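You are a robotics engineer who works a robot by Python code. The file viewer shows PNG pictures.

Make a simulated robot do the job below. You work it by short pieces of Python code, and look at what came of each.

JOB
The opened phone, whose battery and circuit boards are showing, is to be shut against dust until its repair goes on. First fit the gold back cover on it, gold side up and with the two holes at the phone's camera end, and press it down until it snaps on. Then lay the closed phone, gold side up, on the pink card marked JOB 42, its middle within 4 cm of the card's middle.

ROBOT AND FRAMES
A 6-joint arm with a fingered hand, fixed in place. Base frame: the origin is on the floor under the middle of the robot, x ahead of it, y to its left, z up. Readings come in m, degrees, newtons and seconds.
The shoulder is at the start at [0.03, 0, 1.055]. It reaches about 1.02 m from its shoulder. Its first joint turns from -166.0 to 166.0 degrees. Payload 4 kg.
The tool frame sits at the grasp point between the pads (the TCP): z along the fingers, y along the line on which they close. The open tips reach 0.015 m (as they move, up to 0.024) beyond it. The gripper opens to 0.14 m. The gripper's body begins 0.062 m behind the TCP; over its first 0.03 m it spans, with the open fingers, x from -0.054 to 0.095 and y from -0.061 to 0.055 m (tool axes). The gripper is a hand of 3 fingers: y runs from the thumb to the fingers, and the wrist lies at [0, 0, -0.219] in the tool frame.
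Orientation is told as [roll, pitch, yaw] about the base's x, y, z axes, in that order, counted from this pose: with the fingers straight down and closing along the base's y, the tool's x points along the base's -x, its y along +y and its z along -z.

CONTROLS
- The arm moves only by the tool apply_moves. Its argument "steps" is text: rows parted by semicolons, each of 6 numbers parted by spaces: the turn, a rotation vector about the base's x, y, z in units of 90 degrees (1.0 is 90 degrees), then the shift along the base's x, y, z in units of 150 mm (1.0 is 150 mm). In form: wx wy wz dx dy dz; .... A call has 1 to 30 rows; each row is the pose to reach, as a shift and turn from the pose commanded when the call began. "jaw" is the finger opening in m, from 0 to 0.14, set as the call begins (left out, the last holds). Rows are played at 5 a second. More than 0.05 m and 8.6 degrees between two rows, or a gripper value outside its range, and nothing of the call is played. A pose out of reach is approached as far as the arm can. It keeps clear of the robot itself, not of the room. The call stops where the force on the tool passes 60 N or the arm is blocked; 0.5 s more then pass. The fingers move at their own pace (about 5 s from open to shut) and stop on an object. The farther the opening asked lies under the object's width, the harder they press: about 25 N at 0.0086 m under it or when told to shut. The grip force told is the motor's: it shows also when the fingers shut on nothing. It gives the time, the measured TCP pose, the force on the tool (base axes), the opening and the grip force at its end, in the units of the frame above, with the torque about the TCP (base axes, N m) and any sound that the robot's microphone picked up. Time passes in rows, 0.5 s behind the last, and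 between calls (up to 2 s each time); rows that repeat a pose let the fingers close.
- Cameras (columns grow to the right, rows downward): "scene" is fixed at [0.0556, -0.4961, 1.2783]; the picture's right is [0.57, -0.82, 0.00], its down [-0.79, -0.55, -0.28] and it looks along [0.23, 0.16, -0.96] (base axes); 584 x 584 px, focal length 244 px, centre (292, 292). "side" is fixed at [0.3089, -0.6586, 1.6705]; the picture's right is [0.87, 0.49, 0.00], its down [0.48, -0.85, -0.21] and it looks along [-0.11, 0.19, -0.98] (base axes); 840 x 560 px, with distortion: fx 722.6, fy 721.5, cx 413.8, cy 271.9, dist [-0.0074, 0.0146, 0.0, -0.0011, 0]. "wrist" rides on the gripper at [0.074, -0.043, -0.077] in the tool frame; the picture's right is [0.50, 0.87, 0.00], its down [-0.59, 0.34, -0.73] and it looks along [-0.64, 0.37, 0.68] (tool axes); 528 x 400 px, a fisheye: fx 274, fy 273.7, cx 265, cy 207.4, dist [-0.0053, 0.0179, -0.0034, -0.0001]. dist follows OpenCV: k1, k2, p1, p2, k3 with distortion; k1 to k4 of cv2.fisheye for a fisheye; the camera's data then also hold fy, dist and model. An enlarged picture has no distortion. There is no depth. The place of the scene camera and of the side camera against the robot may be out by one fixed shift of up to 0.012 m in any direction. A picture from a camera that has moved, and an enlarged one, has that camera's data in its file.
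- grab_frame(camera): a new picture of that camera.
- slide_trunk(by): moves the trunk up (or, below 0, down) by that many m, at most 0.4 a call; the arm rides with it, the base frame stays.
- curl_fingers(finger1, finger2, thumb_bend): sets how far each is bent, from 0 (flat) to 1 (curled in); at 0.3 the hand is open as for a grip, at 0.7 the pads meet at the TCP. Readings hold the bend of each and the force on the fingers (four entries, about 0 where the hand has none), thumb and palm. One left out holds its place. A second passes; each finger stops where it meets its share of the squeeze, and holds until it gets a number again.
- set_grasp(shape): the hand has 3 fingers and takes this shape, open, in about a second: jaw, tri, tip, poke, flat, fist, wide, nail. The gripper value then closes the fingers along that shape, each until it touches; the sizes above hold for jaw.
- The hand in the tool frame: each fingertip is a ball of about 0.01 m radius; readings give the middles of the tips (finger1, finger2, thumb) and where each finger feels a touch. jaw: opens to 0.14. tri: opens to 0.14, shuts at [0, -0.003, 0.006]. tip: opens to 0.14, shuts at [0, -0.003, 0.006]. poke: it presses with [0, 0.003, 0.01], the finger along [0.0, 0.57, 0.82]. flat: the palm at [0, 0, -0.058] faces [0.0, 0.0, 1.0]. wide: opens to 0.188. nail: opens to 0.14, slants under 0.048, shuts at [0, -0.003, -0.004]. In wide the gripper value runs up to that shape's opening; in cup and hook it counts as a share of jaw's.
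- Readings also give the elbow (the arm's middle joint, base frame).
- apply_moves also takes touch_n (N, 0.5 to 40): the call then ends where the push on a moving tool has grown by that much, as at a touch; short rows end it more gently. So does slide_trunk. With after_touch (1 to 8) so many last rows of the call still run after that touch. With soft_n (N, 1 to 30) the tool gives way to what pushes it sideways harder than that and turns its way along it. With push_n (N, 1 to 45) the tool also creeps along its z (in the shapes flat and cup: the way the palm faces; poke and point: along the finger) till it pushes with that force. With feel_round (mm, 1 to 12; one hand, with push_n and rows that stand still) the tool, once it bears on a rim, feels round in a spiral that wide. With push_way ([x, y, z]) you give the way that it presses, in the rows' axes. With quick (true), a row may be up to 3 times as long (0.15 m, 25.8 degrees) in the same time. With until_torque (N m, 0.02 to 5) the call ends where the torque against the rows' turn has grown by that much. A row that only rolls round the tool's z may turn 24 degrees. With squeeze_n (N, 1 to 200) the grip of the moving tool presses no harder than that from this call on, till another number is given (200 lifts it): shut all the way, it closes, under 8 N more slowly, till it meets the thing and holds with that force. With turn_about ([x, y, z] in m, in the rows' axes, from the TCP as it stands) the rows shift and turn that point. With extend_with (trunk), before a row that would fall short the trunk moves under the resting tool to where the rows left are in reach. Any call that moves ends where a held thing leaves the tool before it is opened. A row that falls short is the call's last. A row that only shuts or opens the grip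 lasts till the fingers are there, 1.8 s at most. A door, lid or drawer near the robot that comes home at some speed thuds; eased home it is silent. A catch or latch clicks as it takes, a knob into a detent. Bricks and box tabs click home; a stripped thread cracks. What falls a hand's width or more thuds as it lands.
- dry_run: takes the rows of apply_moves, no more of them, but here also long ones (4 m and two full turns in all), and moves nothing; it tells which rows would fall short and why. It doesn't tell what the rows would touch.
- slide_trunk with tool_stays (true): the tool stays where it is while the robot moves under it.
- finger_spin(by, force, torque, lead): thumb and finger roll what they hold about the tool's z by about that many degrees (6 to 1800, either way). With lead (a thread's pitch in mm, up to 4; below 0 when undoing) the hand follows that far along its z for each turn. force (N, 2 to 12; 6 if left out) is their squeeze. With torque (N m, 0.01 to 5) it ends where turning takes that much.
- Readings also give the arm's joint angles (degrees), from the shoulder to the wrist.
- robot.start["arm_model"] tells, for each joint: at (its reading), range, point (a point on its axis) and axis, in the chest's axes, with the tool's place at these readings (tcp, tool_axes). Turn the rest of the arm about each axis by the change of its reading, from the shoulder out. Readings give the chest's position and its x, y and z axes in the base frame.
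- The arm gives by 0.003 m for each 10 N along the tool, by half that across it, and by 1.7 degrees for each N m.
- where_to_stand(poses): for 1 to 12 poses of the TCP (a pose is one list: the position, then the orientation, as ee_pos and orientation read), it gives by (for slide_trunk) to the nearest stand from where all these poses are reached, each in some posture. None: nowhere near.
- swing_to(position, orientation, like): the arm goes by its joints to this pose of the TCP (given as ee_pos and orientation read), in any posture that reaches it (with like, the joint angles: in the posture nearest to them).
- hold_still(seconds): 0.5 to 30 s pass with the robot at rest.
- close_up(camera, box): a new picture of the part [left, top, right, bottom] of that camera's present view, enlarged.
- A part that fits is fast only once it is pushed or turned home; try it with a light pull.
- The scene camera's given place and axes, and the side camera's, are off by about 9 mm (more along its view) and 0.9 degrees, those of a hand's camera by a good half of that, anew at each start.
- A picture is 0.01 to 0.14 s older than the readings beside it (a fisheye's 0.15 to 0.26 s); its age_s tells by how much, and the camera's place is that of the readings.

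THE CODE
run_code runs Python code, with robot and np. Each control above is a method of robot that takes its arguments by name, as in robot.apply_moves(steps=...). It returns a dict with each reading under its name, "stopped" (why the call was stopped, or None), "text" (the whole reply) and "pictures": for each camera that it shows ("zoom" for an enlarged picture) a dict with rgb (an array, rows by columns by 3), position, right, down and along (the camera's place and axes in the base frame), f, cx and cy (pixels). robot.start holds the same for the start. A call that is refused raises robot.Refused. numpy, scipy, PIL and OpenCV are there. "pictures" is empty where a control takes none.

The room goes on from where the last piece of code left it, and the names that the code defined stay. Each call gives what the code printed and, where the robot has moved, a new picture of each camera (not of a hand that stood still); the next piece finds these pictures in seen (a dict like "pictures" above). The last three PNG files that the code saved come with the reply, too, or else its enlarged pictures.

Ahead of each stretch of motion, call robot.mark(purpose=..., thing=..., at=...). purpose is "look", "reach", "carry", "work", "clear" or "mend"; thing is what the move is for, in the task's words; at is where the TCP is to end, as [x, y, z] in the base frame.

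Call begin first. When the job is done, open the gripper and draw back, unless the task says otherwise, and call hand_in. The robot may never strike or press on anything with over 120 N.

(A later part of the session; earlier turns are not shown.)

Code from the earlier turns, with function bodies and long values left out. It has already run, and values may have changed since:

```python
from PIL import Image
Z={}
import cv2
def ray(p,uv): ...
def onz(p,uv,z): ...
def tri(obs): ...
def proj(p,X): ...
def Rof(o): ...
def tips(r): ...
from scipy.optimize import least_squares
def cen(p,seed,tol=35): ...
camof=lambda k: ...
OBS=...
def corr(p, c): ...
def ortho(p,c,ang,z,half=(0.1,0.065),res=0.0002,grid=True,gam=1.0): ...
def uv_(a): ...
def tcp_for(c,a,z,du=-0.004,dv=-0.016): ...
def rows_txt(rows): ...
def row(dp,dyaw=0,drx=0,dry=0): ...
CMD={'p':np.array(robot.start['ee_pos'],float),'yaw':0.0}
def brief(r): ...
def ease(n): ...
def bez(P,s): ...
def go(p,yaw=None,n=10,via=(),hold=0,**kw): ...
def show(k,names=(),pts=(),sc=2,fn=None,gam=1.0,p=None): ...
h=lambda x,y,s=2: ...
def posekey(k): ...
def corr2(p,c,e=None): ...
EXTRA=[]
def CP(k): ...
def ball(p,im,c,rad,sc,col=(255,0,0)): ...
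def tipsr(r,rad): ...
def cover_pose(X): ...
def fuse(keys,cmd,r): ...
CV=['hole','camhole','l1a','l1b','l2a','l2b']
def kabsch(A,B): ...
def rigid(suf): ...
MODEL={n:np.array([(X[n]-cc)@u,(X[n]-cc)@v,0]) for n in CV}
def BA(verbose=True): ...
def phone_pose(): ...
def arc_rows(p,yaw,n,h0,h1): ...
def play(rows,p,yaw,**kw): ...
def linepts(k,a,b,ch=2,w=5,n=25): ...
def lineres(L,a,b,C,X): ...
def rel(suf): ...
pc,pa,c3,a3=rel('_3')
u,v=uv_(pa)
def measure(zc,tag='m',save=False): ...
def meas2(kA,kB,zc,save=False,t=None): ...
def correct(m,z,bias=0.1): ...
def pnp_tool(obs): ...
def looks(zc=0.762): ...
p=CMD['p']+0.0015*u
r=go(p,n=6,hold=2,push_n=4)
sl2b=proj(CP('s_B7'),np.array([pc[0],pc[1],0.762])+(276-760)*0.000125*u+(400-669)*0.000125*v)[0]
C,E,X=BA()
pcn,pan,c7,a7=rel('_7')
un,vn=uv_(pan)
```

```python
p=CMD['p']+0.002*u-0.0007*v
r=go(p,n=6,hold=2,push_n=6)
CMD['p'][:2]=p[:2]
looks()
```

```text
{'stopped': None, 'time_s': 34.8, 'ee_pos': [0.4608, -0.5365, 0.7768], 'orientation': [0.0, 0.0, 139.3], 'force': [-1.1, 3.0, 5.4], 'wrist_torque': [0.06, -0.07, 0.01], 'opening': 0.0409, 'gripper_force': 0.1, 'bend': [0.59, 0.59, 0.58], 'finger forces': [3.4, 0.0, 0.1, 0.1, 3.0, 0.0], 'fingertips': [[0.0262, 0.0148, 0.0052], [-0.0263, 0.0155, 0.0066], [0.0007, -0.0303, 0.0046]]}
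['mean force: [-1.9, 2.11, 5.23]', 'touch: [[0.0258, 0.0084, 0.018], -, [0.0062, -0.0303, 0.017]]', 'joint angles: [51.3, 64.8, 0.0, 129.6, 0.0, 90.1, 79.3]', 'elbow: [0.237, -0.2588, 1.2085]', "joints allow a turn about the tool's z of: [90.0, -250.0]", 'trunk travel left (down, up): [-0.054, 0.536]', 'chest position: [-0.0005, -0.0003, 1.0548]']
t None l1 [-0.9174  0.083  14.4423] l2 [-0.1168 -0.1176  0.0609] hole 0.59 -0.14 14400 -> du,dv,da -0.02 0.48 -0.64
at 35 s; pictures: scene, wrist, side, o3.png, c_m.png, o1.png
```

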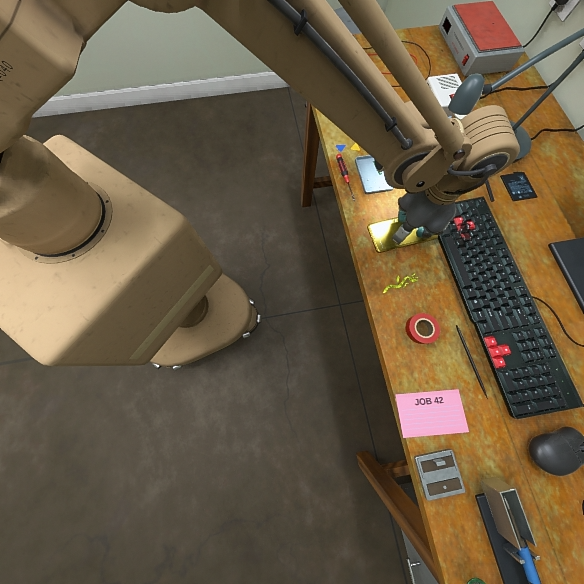

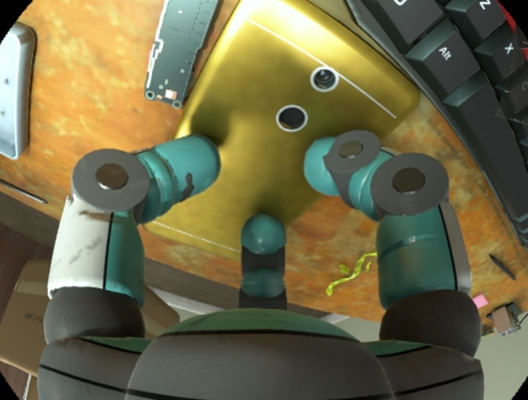

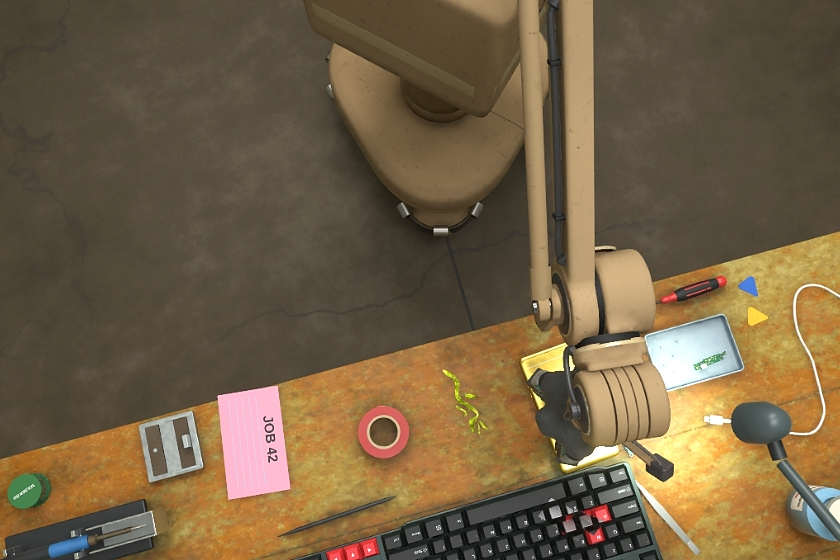

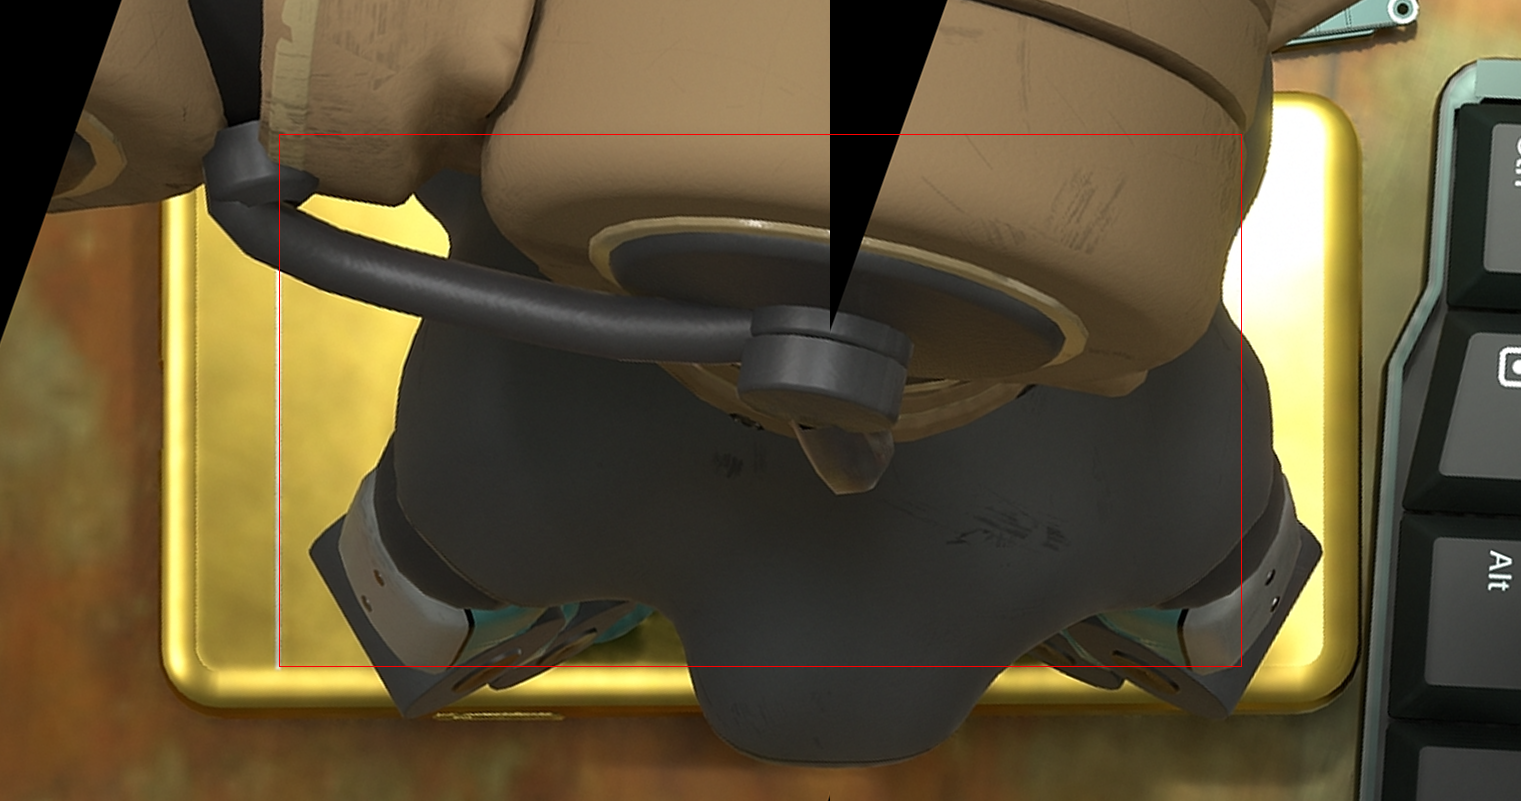

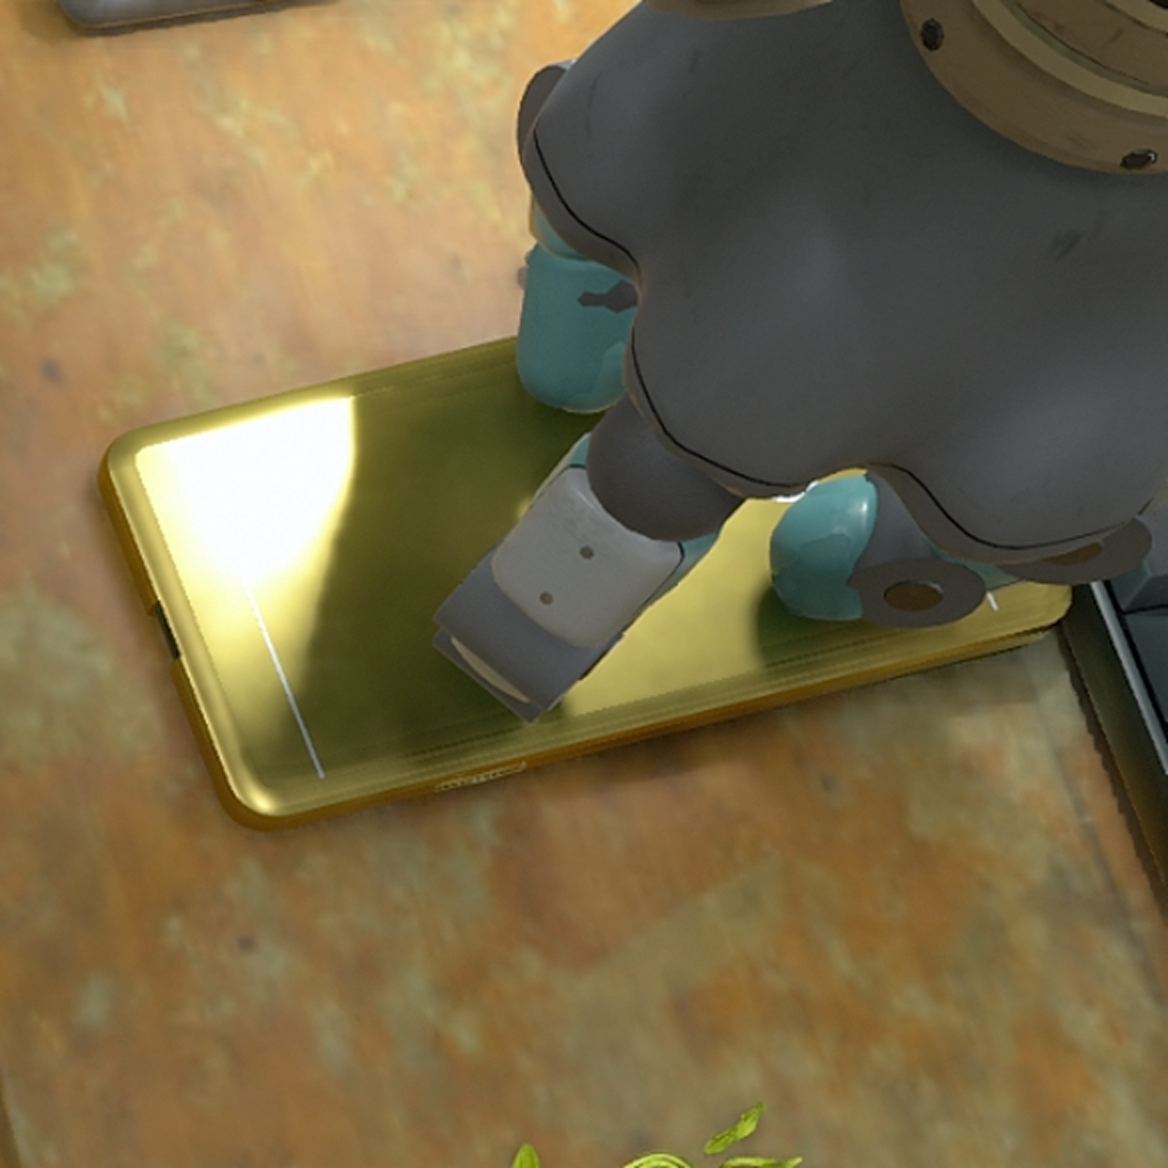

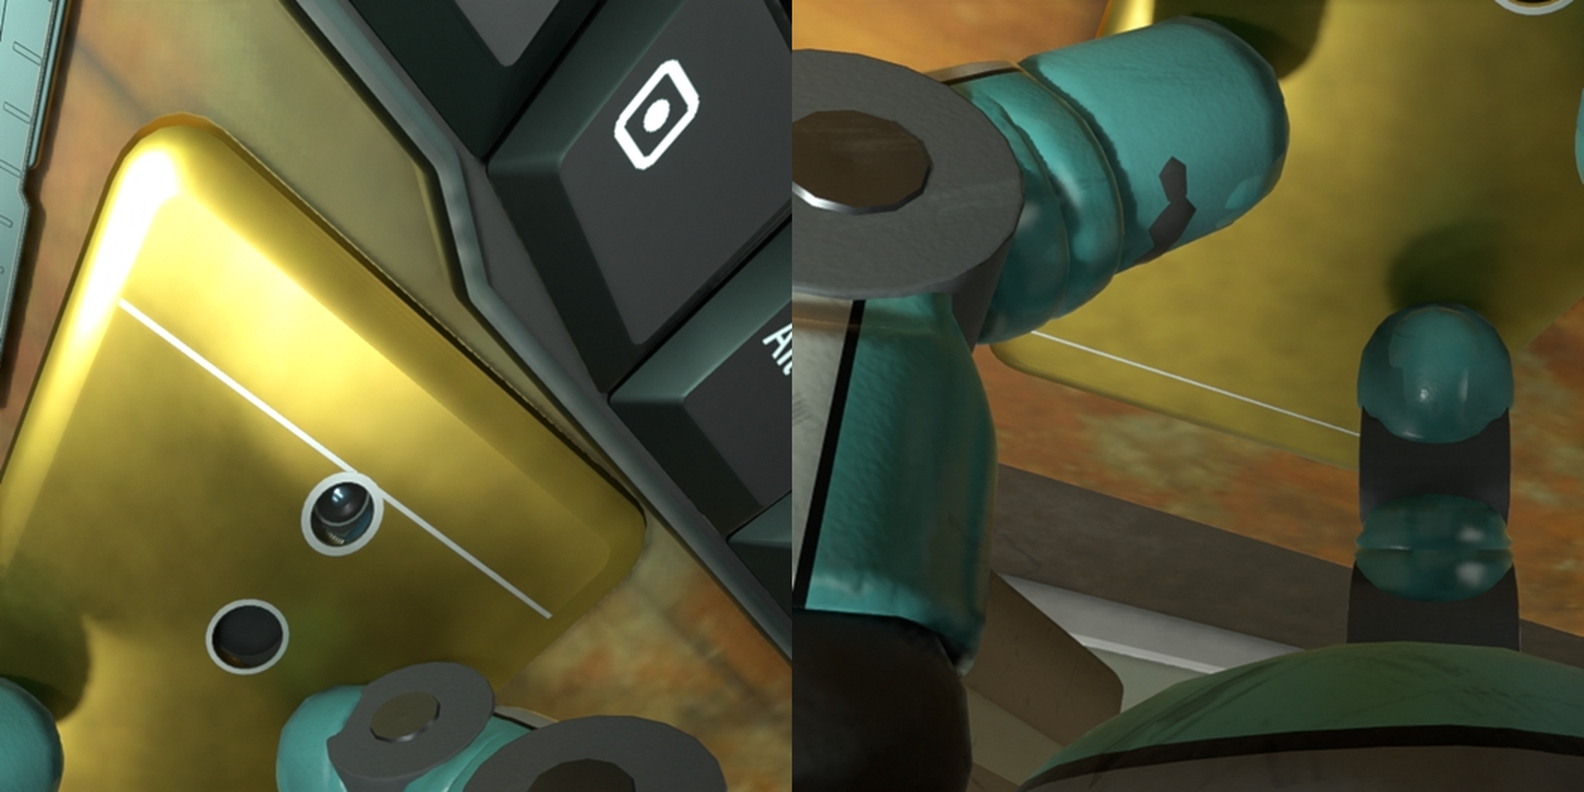

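```python
pc,pa=pcn,pan;u,v=uv_(pa)
p=CMD['p'].copy()
r=go(p,n=1,hold=7,push_n=20)
CMD['p'][:2]=p[:2]
print(r['text'])
looks()
```

```text
{'stopped': None, 'time_s': 36.6, 'ee_pos': [0.4608, -0.5365, 0.7769], 'orientation': [-0.2, 0.4, 139.3], 'force': [-1.5, 1.3, 21.4], 'wrist_torque': [-0.06, -0.36, 0.0], 'opening': 0.0395, 'gripper_force': 0.0, 'bend': [0.59, 0.59, 0.59], 'finger forces': [11.9, 0.1, 0.0, 0.0, 9.7, 0.0], 'fingertips': [[0.0262, 0.0148, 0.0052], [-0.0263, 0.0155, 0.0066], [-0.0001, -0.0292, 0.0058]]}
['mean force: [-1.69, 1.4, 17.67]', 'touch: [[0.0245, 0.0118, 0.0167], -, [0.0061, -0.0313, 0.0184]]', 'joint angles: [51.4, 64.8, 0.0, 129.8, 0.3, 89.7, 79.1]', 'elbow: [0.2344, -0.2572, 1.2103]', "joints allow a turn about the tool's z of: [90.0, -250.0]", 'trunk travel left (down, up): [-0.054, 0.536]', 'chest position: [-0.0009, 0.0016, 1.0541]']
time_s: 36.6
ee_pos: [0.4608, -0.5365, 0.7769]
orientation: [-0.2, 0.4, 139.3]
force: [-1.5, 1.3, 21.4]
mean force: [-1.69, 1.4, 17.67]
wrist_torque: [-0.06, -0.36, 0.0]
opening: 0.0395
gripper_force: 0.0
shape: jaw
bend: [0.59, 0.59, 0.59]
finger forces: [11.9, 0.1, 0.0, 0.0, 9.7, 0.0]
fingertips: [[0.0262, 0.0148, 0.0052], [-0.0263, 0.0155, 0.0066], [-0.0001, -0.0292, 0.0058]]
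touch: [[0.0245, 0.0118, 0.0167], -, [0.0061, -0.0313, 0.0184]]
joint angles: [51.4, 64.8, 0.0, 129.8, 0.3, 89.7, 79.1]
elbow: [0.2344, -0.2572, 1.2103]
joints allow a turn about the tool's z of: [90.0, -250.0]
trunk travel left (down, up): [-0.054, 0.536]
chest position: [-0.0009, 0.0016, 1.0541]
chest axes: [[1.0, 0.0, 0.001], [0.0, 1.0, -0.0012], [-0.001, 0.0012, 1.0]]
t None l1 [-0.4912  0.7336 14.1375] l2 [-0.169  -0.1785  0.0536] hole 0.59 -0.14 14393 -> du,dv,da 0.28 0.23 -0.38
at 37 s; pictures: scene, wrist, side, o3.png, c_m.png, o1.png
```

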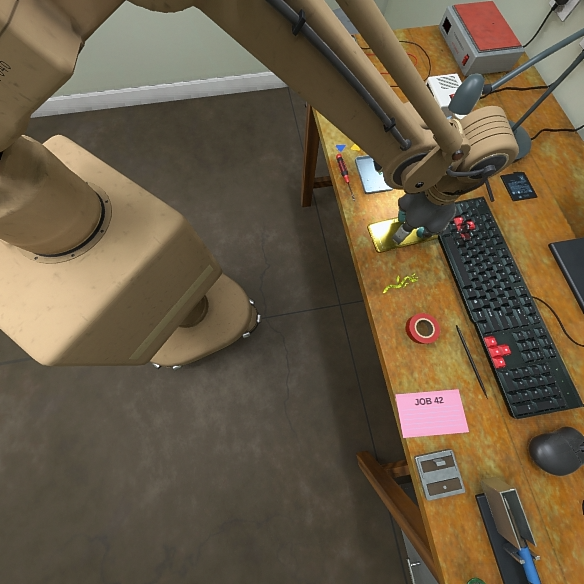

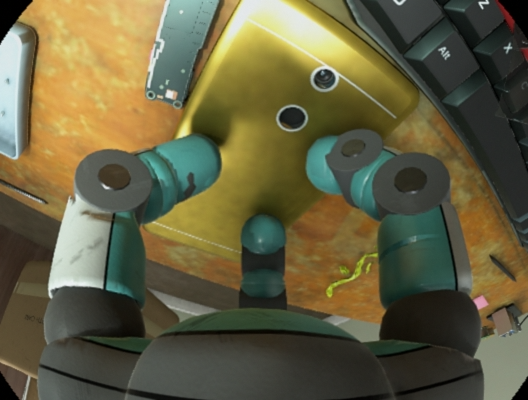

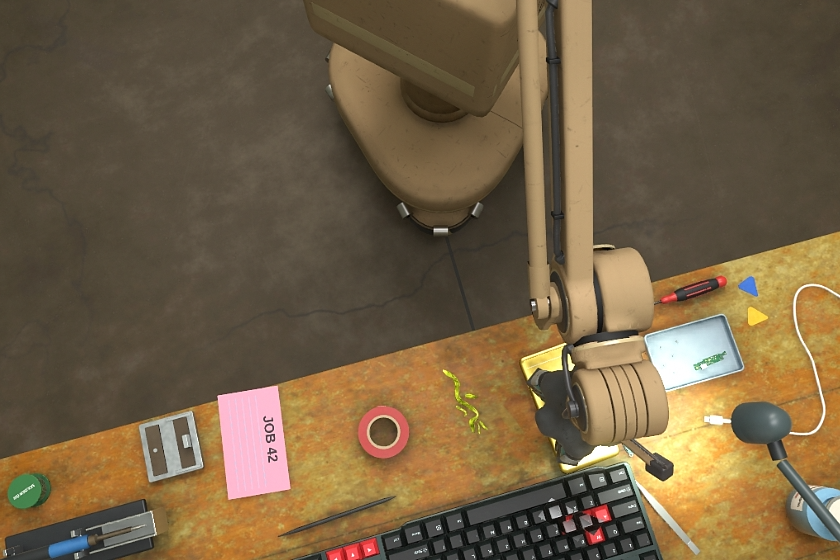

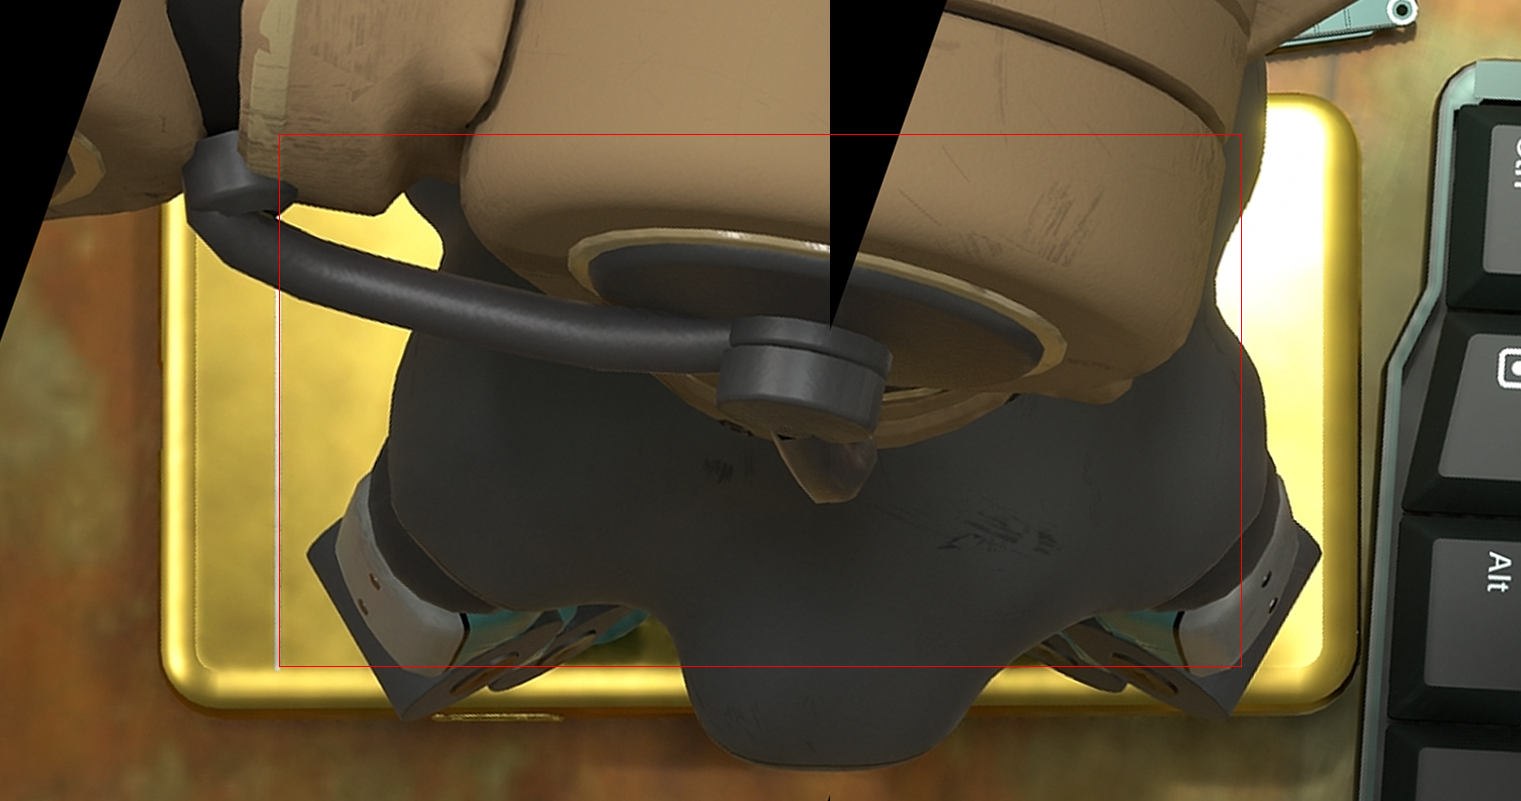

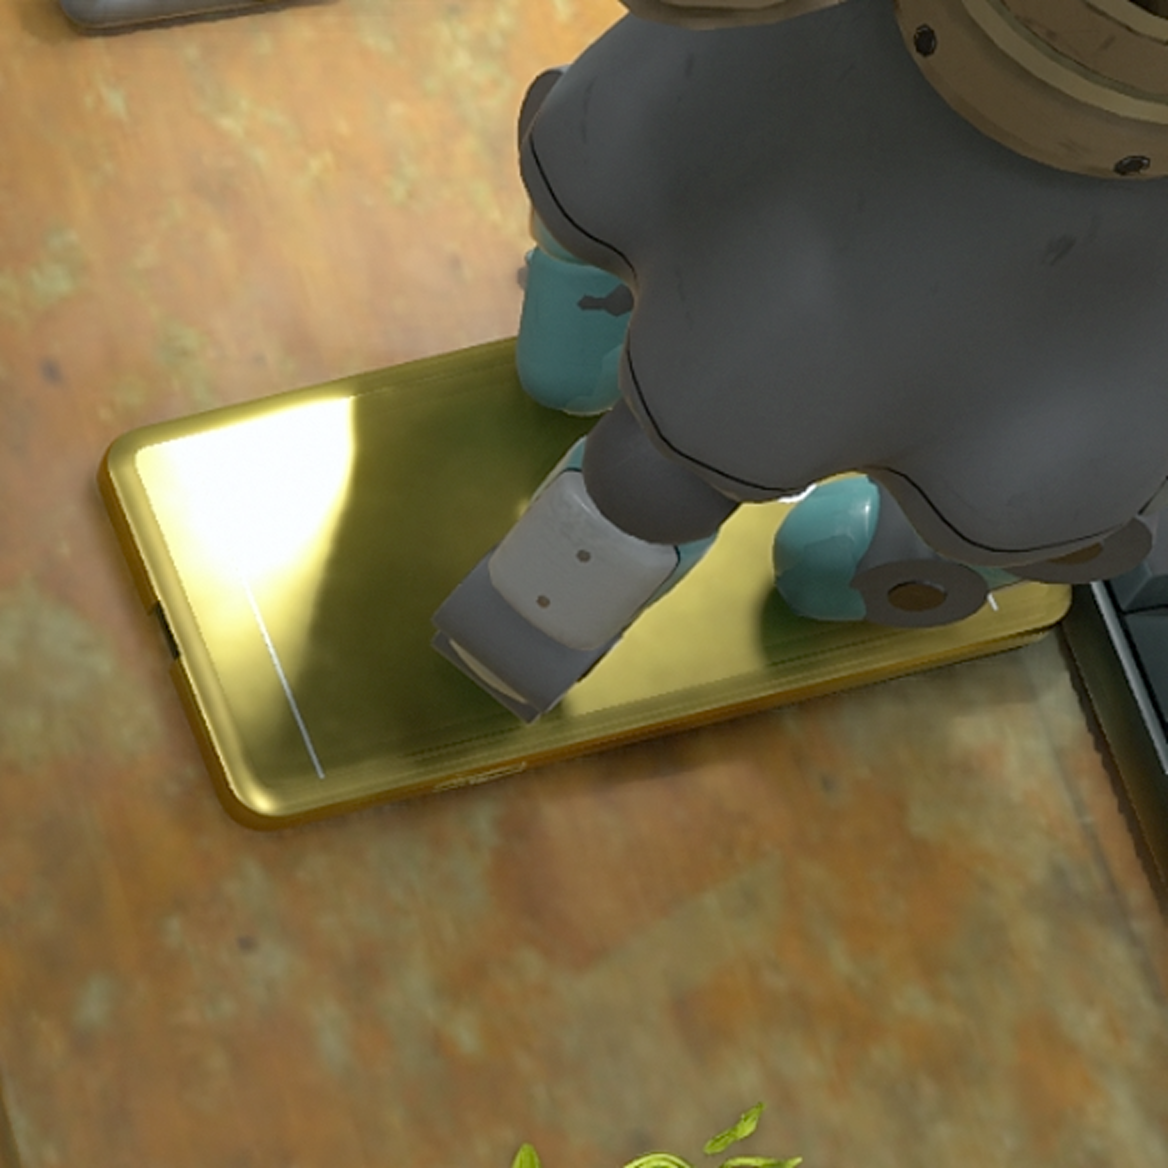

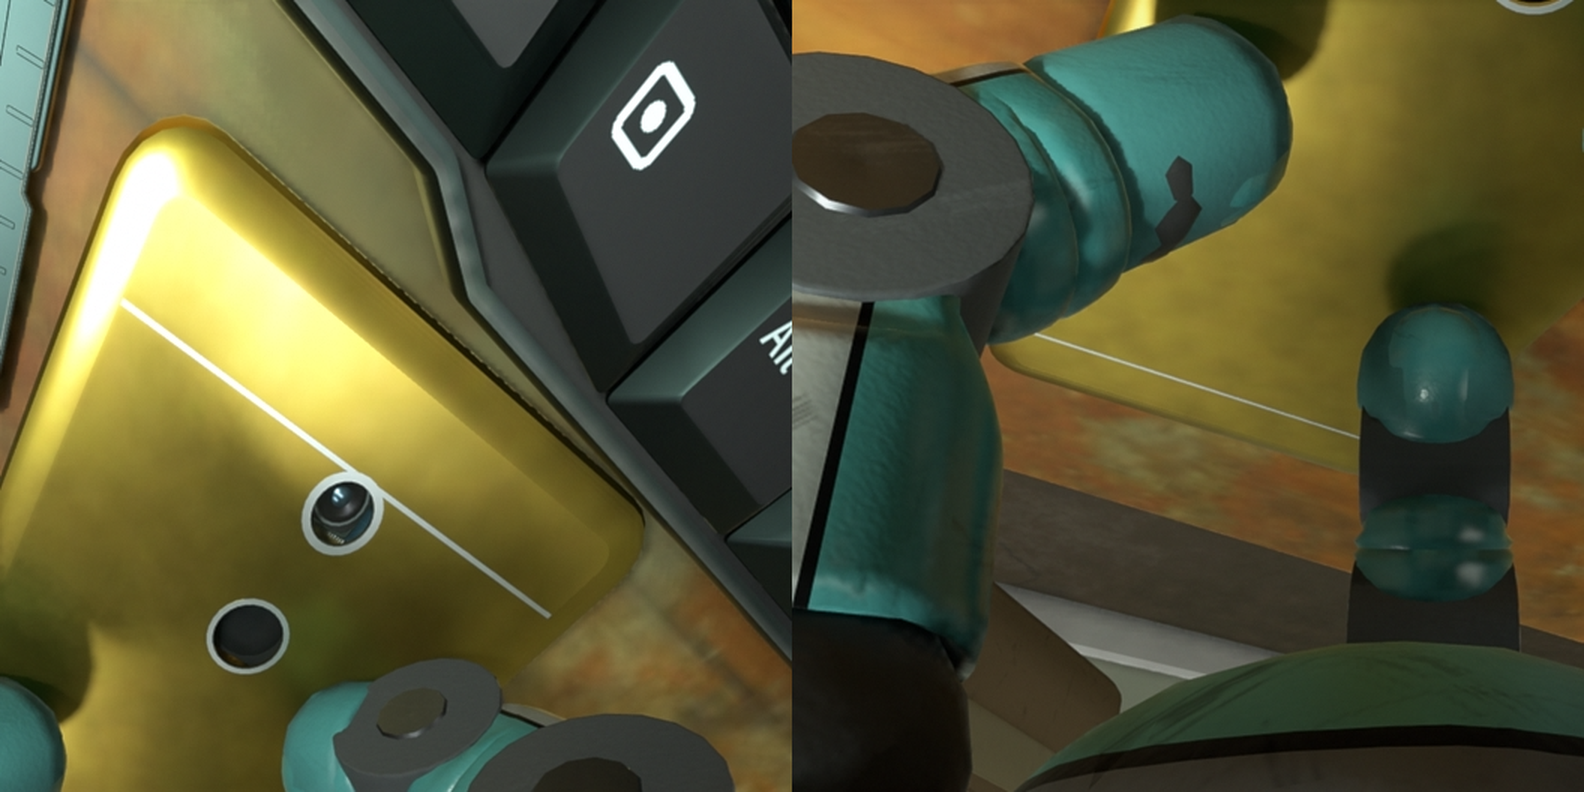

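```python
R9=r
Z['w_c9']=robot.close_up(camera='wrist',box=[120,10,240,120])['pictures']['zoom']
Z['w_d9']=robot.close_up(camera='wrist',box=[300,215,400,315])['pictures']['zoom']
Z['w_h9']=robot.close_up(camera='wrist',box=[268,55,348,140])['pictures']['zoom']
Z['w_a9']=Z['w_a7'];Z['c_m9']=Z['c_m']
def track(k0,k1,uv,w=14,s=45):
    A=cv2.cvtColor(Z[k0]['rgb'],cv2.COLOR_RGB2GRAY);B=cv2.cvtColor(Z[k1]['rgb'],cv2.COLOR_RGB2GRAY)
    t=cv2.getRectSubPix(A,(2*w+1,2*w+1),tuple(map(float,uv)));S=cv2.getRectSubPix(B,(2*(w+s)+1,2*(w+s)+1),tuple(map(float,uv)))
    M=cv2.matchTemplate(S,t,cv2.TM_CCOEFF_NORMED);y,x=np.unravel_index(M[1:-1,1:-1].argmax(),(2*s-1,2*s-1));y+=1;x+=1
    f=lambda a,b,c:0.5*(a-c)/(a-2*b+c)
    return (uv[0]+x-s+f(*M[y,x-1:x+2]),uv[1]+y-s+f(*M[y-1:y+2,x])),M[y,x]
ob=[]
for n,k0,k1,w in [('b1','w_c7','w_c9',22),('b2','w_c7','w_c9',16),('g1','w_d7','w_d9',30),('g2','w_d7','w_d9',25),('win','w_a8','w_a9',25)]:
    uv,sc=track(k0,k1,dict(OBS[n])[k0],w);ob.append((n,k1,uv));print(n,uv,sc)
def wres(e): return np.r_[np.concatenate([proj(corr2(Z[k],C['wrist'],e),X[n])[0]-uv for n,k,uv in ob])/0.6,e[:3]/np.radians(0.25),e[3:]/0.0015]
s=least_squares(wres,np.zeros(6),x_scale=0.01);print(np.degrees(s.x[:3]),s.x[3:],s.fun)
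pw=corr2(Z['w_h9'],C['wrist'],s.x)
cen_=pc+0.046*u
ims=[ortho(p_,cen_,pa,0.7572,half=(0.022,0.011),res=0.00004,grid=False,gam=g_) for p_,g_ in [(pw,0.55),(CP('s_ph2'),1)]]
for im in ims:
    for gx in range(0,1101,50):
        for gy in range(25,551,50):cv2.circle(im,(gx,gy),1,(255,0,255),-1)
Image.fromarray(np.vstack(ims)).save('o2.png')
pa9=corr2(Z['w_a9'],C['wrist'],s.x)
im=ortho(pa9,pc+0.065*u,pa,0.757,half=(0.025,0.05),res=0.0001,grid=False,gam=0.8)
cv2.rectangle(im,(-5,500-370),(250+89,500+370),(255,0,0),1);Image.fromarray(im).save('o3.png')
```

```text
b1 (np.float64(215.95827475190163), np.float64(421.15384890139103)) 0.9868253
b2 (np.float64(315.2630339860916), np.float64(466.170715123415)) 0.95072293
g1 (np.float64(141.10886892676353), np.float64(389.2803094908595)) 0.98610115
g2 (np.float64(319.93455997109413), np.float64(283.16510224342346)) 0.98418283
win (np.float64(435.2901638348897), np.float64(77.59337077538171)) 0.96091586
[-0.2362  0.0435  0.1598] [-0.0007  0.0015 -0.0002] [-1.2994 -0.8768 -0.0469 -0.81    0.8485  0.4085  0.7944 -0.4562  0.226   1.753  -0.9448  0.1739  0.6393 -0.453   1.0271 -0.1156]
at 37 s; pictures: o2.png, o3.png
```

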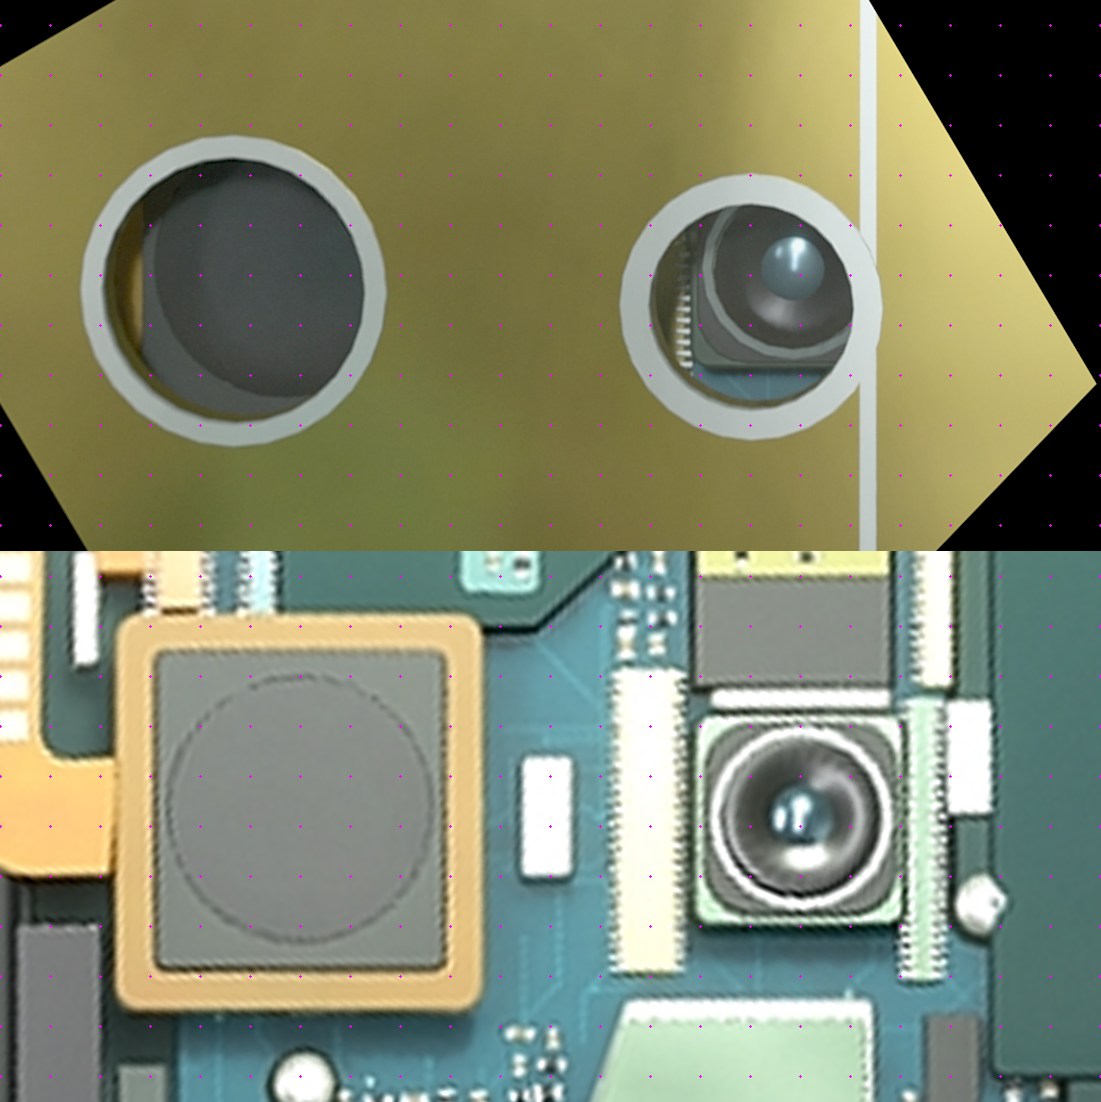

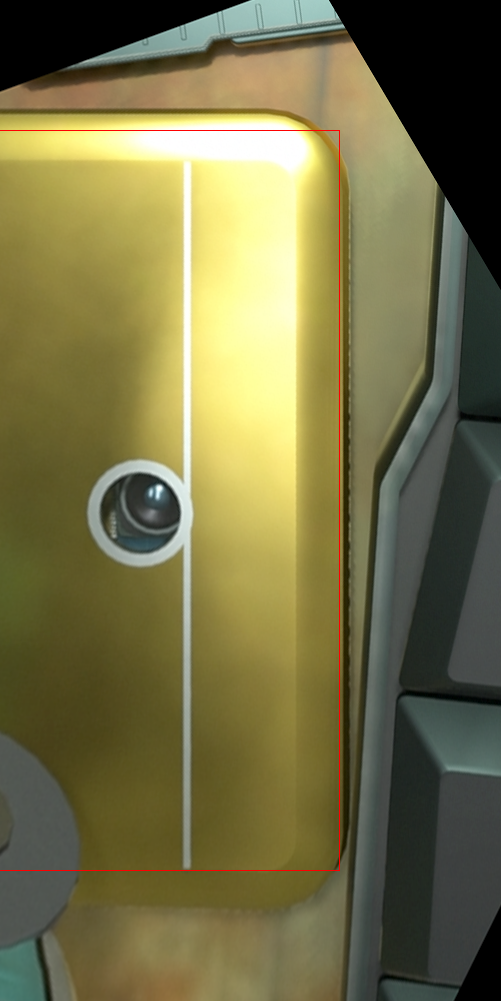

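```python
G2=pc-0.003*u-0.0172*v;G2[2]=0.7686
robot.mark(purpose='mend',thing='gold back cover',at=[float(x) for x in G2])
CMD['p'][2]=0.7769-0.0063
p=CMD['p'].copy();p[2]=0.785
r=go(p,n=5)
CMD['p'][2]=r['ee_pos'][2]
print('cmd',CMD['p'])
p=G2.copy();p[2]=0.784
r=go(p,n=12,via=[p+[0,0,0.004]],jaw=0.116)
print('cmd',CMD['p'])
looks()
```

```text
{'stopped': None, 'time_s': 38.1, 'ee_pos': [0.4603, -0.5382, 0.7832], 'orientation': [0.0, -0.2, 139.4], 'force': [0.5, -0.1, 0.5], 'wrist_torque': [0.0, -0.01, -0.01], 'opening': 0.0393, 'gripper_force': 0.1, 'bend': [0.57, 0.59, 0.59], 'finger forces': [0.1, 0.0, 0.1, 0.0, 0.0, 0.0], 'fingertips': [[0.028, 0.0163, 0.0058], [-0.0263, 0.0155, 0.0066], [0.0007, -0.03, 0.0052]]}
['joint angles: [51.3, 64.1, 0.0, 128.9, -0.1, 90.2, 79.3]', 'elbow: [0.2329, -0.2561, 1.2145]', "joints allow a turn about the tool's z of: [90.0, -250.0]", 'trunk travel left (down, up): [-0.054, 0.536]', 'chest position: [0.0003, -0.0004, 1.056]']
cmd [ 0.4604 -0.5377  0.7832]
{'stopped': None, 'time_s': 42.0, 'ee_pos': [0.4462, -0.542, 0.7823], 'orientation': [0.0, -0.2, 139.4], 'force': [-0.5, 0.3, 0.0], 'wrist_torque': [-0.01, 0.0, -0.01], 'opening': 0.117, 'gripper_force': 0.1, 'bend': [0.37, 0.37, 0.36], 'finger forces': [0.0, 0.0, 0.0, 0.0, 0.0, 0.0], 'fingertips': [[0.0588, 0.0343, 0.0064], [-0.06, 0.0346, 0.0049], [-0.0005, -0.0693, 0.0061]]}
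['joint angles: [52.5, 63.3, 0.0, 129.8, -0.1, 90.1, 78.1]', 'elbow: [0.2282, -0.2598, 1.2202]', "joints allow a turn about the tool's z of: [90.0, -250.0]", 'trunk travel left (down, up): [-0.054, 0.536]', 'chest position: [0.0003, -0.0004, 1.056]']
cmd [ 0.4459 -0.5416  0.784 ]
t None l1 [ 0.9194 -0.405   7.7043] l2 [ 4.5198 -1.3448  4.82  ] hole -0.09 0.3 3091 -> du,dv,da -0.87 -1.82 2.18
at 42 s; pictures: scene, wrist, side, o3.png, c_m.png, o1.png
```

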